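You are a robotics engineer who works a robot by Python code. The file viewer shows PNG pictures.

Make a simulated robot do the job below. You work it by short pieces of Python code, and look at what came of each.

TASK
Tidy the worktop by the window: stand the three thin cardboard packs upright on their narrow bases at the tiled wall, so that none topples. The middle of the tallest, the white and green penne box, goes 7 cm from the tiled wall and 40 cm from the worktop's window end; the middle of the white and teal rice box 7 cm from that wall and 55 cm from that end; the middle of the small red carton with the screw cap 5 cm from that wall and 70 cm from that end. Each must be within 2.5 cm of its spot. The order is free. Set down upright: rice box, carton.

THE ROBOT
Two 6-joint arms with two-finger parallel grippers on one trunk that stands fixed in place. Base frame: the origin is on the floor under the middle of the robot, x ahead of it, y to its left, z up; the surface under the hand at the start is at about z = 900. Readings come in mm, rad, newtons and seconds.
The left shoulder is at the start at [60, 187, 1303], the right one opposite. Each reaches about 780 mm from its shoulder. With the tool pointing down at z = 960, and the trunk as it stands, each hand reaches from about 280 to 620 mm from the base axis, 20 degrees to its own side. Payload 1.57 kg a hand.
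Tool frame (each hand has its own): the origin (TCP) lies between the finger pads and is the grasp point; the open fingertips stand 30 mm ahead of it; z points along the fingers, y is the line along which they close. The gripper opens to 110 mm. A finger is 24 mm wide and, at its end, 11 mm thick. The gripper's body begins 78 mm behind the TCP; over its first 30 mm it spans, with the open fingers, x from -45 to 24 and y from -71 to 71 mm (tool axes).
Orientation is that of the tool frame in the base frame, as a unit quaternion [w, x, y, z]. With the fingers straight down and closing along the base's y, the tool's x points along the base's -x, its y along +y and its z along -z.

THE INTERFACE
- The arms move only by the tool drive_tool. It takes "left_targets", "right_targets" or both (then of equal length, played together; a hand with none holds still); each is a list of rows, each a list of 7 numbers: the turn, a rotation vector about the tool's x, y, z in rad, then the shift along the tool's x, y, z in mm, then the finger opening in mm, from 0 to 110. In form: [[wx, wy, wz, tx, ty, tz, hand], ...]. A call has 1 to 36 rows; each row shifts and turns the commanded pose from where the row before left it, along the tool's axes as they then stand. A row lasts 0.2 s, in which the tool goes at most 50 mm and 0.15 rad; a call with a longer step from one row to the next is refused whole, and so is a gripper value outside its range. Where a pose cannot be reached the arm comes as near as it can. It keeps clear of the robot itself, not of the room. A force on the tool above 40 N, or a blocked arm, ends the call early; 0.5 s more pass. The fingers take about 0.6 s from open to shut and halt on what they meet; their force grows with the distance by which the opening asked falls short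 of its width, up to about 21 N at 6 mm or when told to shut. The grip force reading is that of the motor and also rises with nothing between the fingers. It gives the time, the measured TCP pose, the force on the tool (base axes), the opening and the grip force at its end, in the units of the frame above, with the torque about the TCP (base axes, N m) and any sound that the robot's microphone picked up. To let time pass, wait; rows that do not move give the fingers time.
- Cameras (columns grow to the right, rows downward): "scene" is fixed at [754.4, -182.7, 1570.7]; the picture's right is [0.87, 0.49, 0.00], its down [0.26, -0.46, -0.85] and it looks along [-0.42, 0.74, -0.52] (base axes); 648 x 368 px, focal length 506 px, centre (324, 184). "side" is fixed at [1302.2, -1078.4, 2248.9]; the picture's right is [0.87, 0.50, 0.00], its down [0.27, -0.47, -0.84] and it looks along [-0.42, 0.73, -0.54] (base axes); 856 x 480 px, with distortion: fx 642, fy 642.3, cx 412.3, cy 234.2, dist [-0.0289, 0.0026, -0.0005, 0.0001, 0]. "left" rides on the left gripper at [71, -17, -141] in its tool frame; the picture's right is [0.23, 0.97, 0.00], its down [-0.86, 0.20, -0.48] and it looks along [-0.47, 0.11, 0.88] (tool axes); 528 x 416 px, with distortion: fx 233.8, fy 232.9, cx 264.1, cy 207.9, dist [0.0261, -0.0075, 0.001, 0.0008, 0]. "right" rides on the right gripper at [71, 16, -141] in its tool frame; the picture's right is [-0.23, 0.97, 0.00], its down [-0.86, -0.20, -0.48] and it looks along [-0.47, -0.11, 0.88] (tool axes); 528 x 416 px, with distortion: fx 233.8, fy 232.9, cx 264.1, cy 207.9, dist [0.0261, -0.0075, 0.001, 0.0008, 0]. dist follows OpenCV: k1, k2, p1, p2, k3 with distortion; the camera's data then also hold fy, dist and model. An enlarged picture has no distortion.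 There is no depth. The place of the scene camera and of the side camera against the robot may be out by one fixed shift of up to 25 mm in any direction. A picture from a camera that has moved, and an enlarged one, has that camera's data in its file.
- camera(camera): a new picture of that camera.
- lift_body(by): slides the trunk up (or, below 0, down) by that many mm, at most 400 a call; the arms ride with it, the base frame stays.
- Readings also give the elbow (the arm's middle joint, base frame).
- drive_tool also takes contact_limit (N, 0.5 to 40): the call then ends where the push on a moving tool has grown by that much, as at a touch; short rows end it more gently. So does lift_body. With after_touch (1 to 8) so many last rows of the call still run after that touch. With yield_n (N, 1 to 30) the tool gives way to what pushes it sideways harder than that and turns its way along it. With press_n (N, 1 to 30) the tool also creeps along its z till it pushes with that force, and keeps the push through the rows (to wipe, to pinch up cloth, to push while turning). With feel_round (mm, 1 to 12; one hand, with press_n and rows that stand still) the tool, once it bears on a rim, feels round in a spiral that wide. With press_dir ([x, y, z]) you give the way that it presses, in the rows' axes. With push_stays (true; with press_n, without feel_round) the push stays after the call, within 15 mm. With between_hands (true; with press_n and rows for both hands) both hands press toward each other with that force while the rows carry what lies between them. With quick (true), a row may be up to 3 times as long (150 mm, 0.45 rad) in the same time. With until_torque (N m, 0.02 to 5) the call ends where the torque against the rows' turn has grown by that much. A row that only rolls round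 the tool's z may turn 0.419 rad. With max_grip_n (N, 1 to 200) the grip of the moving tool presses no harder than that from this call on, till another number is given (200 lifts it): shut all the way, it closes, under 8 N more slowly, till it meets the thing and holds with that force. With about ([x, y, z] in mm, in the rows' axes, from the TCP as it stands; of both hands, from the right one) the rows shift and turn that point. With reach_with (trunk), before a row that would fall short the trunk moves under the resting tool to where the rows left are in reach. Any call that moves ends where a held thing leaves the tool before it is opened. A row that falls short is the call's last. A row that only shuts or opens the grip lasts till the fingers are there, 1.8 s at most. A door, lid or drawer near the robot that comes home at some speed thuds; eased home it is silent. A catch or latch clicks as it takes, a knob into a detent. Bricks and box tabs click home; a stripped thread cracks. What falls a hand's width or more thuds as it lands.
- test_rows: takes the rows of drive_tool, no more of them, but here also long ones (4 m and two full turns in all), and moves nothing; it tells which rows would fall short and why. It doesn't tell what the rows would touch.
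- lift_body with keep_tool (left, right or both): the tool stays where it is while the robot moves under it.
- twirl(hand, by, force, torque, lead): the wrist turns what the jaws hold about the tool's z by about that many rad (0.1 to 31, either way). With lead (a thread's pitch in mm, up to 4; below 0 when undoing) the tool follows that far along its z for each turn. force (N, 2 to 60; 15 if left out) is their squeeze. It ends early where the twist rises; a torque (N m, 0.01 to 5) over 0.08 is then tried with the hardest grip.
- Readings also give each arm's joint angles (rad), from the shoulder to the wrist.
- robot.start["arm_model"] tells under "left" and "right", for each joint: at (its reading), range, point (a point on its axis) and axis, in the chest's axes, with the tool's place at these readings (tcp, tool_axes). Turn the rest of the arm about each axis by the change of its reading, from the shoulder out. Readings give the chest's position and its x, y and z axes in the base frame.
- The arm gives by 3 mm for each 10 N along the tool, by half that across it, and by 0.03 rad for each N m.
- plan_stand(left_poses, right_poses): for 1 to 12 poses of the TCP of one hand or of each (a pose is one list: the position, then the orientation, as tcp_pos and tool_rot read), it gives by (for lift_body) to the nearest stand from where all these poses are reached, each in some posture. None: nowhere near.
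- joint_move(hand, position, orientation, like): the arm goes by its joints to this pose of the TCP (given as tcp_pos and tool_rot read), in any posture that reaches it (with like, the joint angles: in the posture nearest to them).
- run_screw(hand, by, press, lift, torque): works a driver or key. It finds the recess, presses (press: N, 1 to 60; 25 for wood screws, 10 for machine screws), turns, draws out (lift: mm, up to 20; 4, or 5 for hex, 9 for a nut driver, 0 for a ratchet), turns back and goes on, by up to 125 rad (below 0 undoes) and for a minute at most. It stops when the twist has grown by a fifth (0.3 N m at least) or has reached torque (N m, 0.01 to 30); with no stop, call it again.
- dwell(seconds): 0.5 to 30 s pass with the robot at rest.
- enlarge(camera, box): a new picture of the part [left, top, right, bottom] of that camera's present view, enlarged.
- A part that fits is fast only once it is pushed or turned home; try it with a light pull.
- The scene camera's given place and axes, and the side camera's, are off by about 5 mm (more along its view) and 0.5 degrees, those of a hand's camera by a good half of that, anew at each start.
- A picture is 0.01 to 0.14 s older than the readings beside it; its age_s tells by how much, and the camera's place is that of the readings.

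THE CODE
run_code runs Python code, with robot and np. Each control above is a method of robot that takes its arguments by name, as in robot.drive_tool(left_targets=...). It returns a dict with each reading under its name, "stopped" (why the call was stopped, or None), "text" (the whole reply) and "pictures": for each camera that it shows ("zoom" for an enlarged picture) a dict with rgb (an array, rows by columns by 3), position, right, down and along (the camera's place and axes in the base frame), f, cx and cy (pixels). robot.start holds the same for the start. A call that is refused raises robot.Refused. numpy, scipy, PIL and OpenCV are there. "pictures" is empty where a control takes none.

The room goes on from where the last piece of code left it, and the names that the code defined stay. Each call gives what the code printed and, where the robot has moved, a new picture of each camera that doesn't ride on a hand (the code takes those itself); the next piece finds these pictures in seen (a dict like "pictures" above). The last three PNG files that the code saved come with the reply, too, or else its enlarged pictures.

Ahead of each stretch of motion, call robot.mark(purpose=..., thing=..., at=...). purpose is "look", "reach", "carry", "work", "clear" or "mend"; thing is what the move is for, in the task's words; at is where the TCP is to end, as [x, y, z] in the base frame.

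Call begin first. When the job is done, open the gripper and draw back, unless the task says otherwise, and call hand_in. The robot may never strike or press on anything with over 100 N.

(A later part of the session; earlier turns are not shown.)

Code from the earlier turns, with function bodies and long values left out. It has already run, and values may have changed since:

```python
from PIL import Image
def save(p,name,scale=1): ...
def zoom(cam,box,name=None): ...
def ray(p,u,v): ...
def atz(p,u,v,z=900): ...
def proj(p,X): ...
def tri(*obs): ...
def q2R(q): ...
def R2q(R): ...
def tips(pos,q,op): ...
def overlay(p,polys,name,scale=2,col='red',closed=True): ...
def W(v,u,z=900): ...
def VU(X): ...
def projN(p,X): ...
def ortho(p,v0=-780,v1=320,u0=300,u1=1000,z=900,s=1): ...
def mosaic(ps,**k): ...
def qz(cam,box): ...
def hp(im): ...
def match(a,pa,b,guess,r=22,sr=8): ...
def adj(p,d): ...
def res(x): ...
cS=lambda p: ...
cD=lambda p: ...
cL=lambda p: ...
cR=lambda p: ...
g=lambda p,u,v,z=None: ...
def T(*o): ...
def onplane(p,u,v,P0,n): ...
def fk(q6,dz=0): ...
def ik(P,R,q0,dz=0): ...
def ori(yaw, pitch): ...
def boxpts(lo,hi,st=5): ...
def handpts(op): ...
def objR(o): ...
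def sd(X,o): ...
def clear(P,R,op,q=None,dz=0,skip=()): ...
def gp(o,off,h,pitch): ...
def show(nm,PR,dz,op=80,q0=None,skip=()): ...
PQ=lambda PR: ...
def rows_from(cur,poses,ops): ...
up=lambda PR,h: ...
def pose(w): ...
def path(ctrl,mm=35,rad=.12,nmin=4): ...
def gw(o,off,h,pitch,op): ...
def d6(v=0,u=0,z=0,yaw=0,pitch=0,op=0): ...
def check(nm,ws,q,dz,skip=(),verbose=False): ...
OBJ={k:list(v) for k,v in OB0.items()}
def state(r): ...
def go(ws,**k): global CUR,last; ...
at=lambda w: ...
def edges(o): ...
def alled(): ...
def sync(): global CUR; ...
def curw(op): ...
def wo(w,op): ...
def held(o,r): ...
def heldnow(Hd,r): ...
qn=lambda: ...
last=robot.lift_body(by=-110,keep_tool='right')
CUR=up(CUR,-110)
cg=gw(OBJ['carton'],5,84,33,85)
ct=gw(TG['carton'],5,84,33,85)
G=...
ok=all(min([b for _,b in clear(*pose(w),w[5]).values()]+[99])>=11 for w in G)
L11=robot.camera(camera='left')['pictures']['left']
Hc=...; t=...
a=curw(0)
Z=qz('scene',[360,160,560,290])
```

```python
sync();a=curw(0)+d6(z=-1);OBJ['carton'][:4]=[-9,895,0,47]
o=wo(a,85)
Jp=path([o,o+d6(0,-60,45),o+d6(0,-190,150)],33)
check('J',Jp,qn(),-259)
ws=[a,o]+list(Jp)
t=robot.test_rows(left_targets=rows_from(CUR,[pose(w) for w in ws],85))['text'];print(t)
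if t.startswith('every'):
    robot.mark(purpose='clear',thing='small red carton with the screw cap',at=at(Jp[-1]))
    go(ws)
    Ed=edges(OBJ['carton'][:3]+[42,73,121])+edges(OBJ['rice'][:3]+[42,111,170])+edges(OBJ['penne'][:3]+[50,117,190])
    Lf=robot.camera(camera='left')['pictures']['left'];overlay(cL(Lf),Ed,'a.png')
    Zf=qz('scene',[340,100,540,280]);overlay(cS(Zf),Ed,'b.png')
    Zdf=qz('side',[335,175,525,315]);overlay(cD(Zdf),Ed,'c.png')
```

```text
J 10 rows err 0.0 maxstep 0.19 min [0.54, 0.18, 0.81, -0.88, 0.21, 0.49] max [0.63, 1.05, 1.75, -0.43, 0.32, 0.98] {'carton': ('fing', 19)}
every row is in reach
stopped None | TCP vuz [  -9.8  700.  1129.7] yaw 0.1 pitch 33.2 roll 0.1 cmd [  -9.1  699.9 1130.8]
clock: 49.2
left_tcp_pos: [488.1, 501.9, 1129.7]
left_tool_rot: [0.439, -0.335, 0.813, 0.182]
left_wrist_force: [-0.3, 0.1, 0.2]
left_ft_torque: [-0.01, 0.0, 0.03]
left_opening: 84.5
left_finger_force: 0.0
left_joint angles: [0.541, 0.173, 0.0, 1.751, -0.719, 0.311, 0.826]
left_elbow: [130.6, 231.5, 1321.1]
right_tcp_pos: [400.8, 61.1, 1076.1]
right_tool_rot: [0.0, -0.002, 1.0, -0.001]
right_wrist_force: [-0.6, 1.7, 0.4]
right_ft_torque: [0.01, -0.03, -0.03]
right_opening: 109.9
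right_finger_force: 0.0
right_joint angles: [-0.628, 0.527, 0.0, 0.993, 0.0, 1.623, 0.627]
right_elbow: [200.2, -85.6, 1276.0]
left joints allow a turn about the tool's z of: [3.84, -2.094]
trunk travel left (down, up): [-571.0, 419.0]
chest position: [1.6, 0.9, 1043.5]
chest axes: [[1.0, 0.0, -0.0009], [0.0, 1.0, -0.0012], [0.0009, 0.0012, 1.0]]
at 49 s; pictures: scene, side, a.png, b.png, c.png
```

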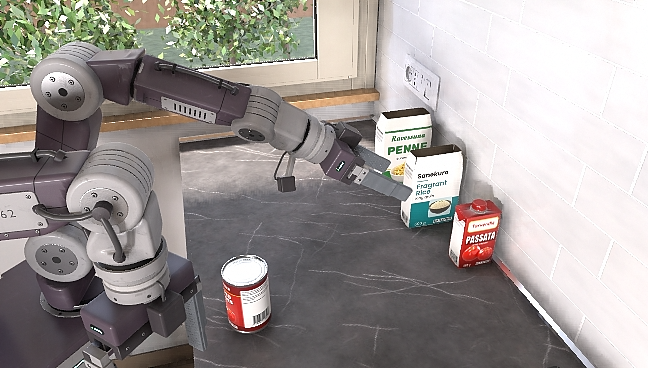

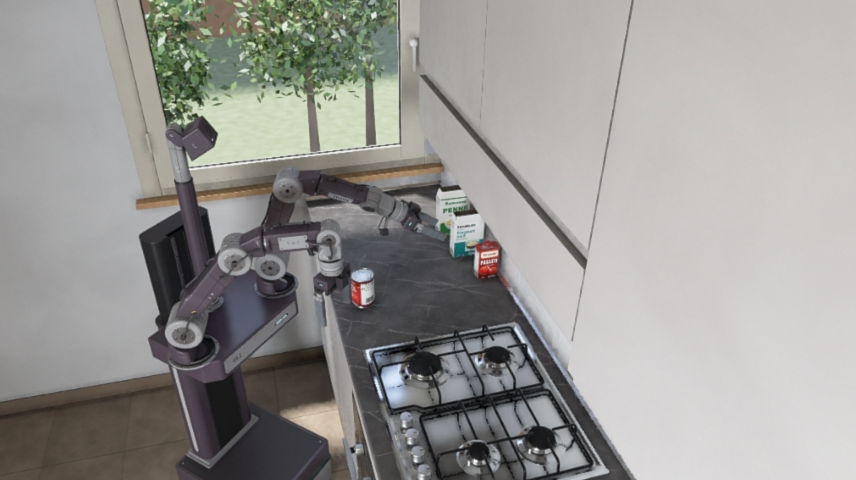

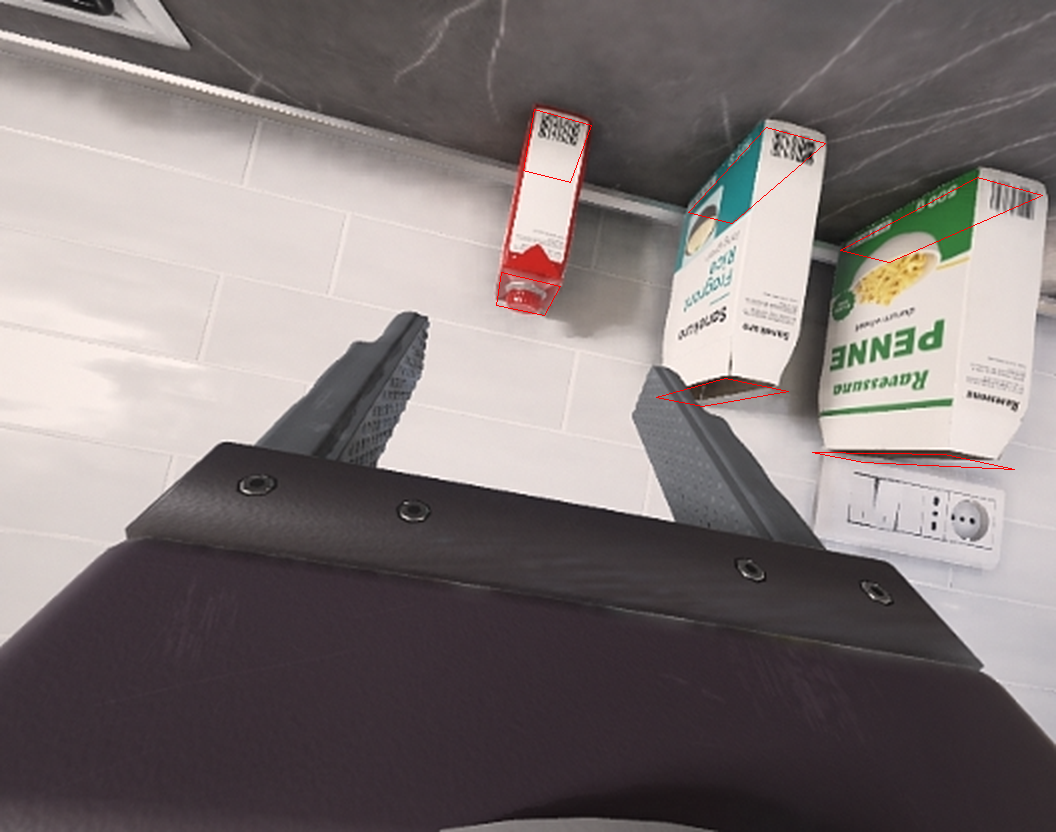

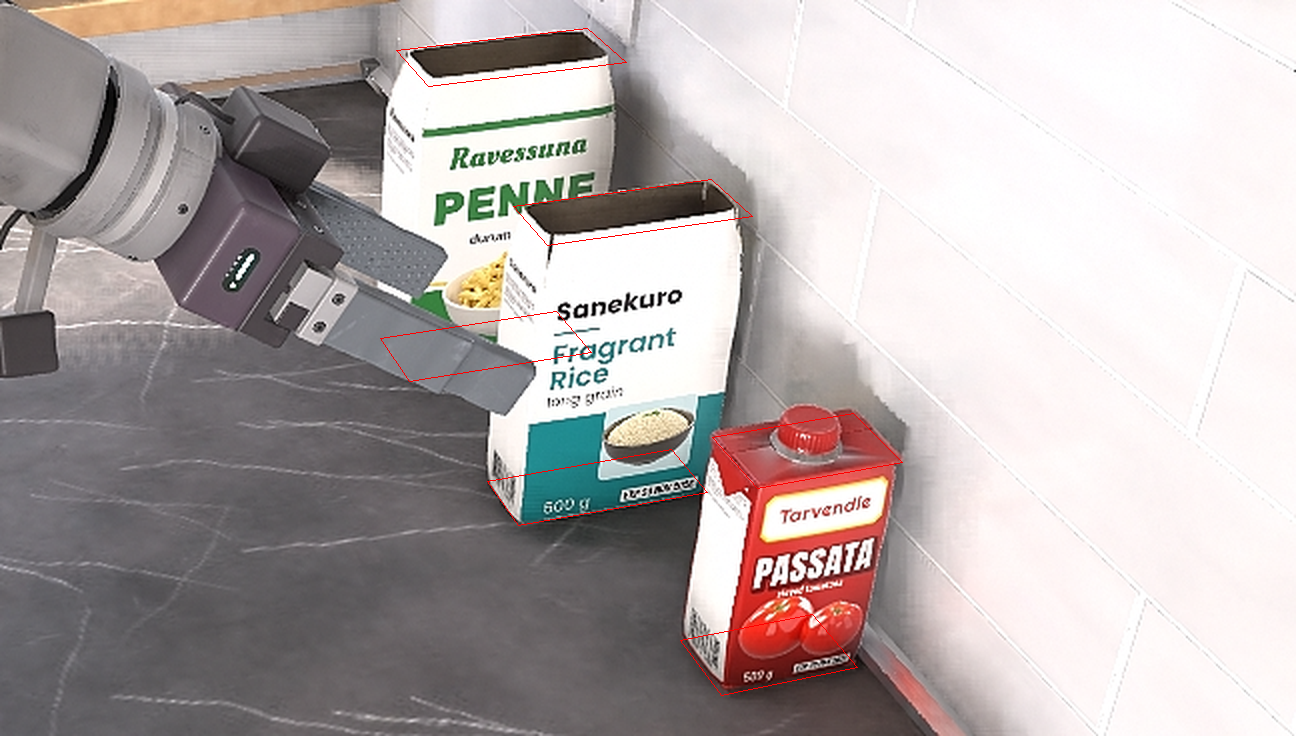

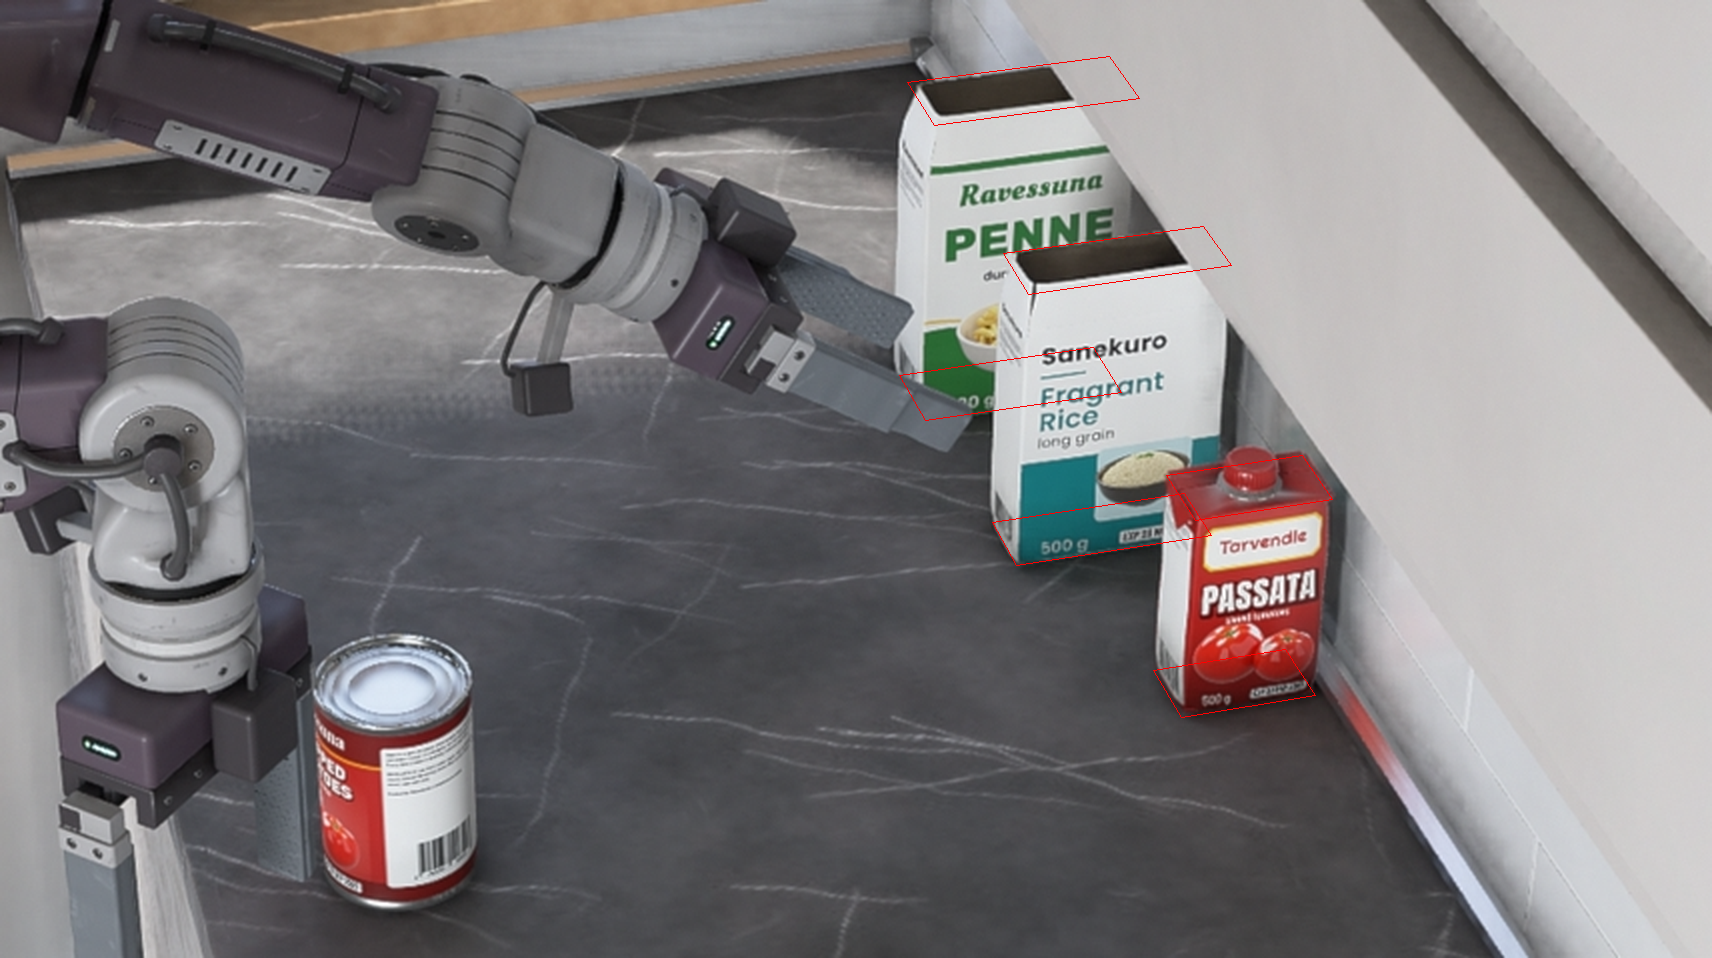

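Request:
hand_in()

```text
Handed in.
```

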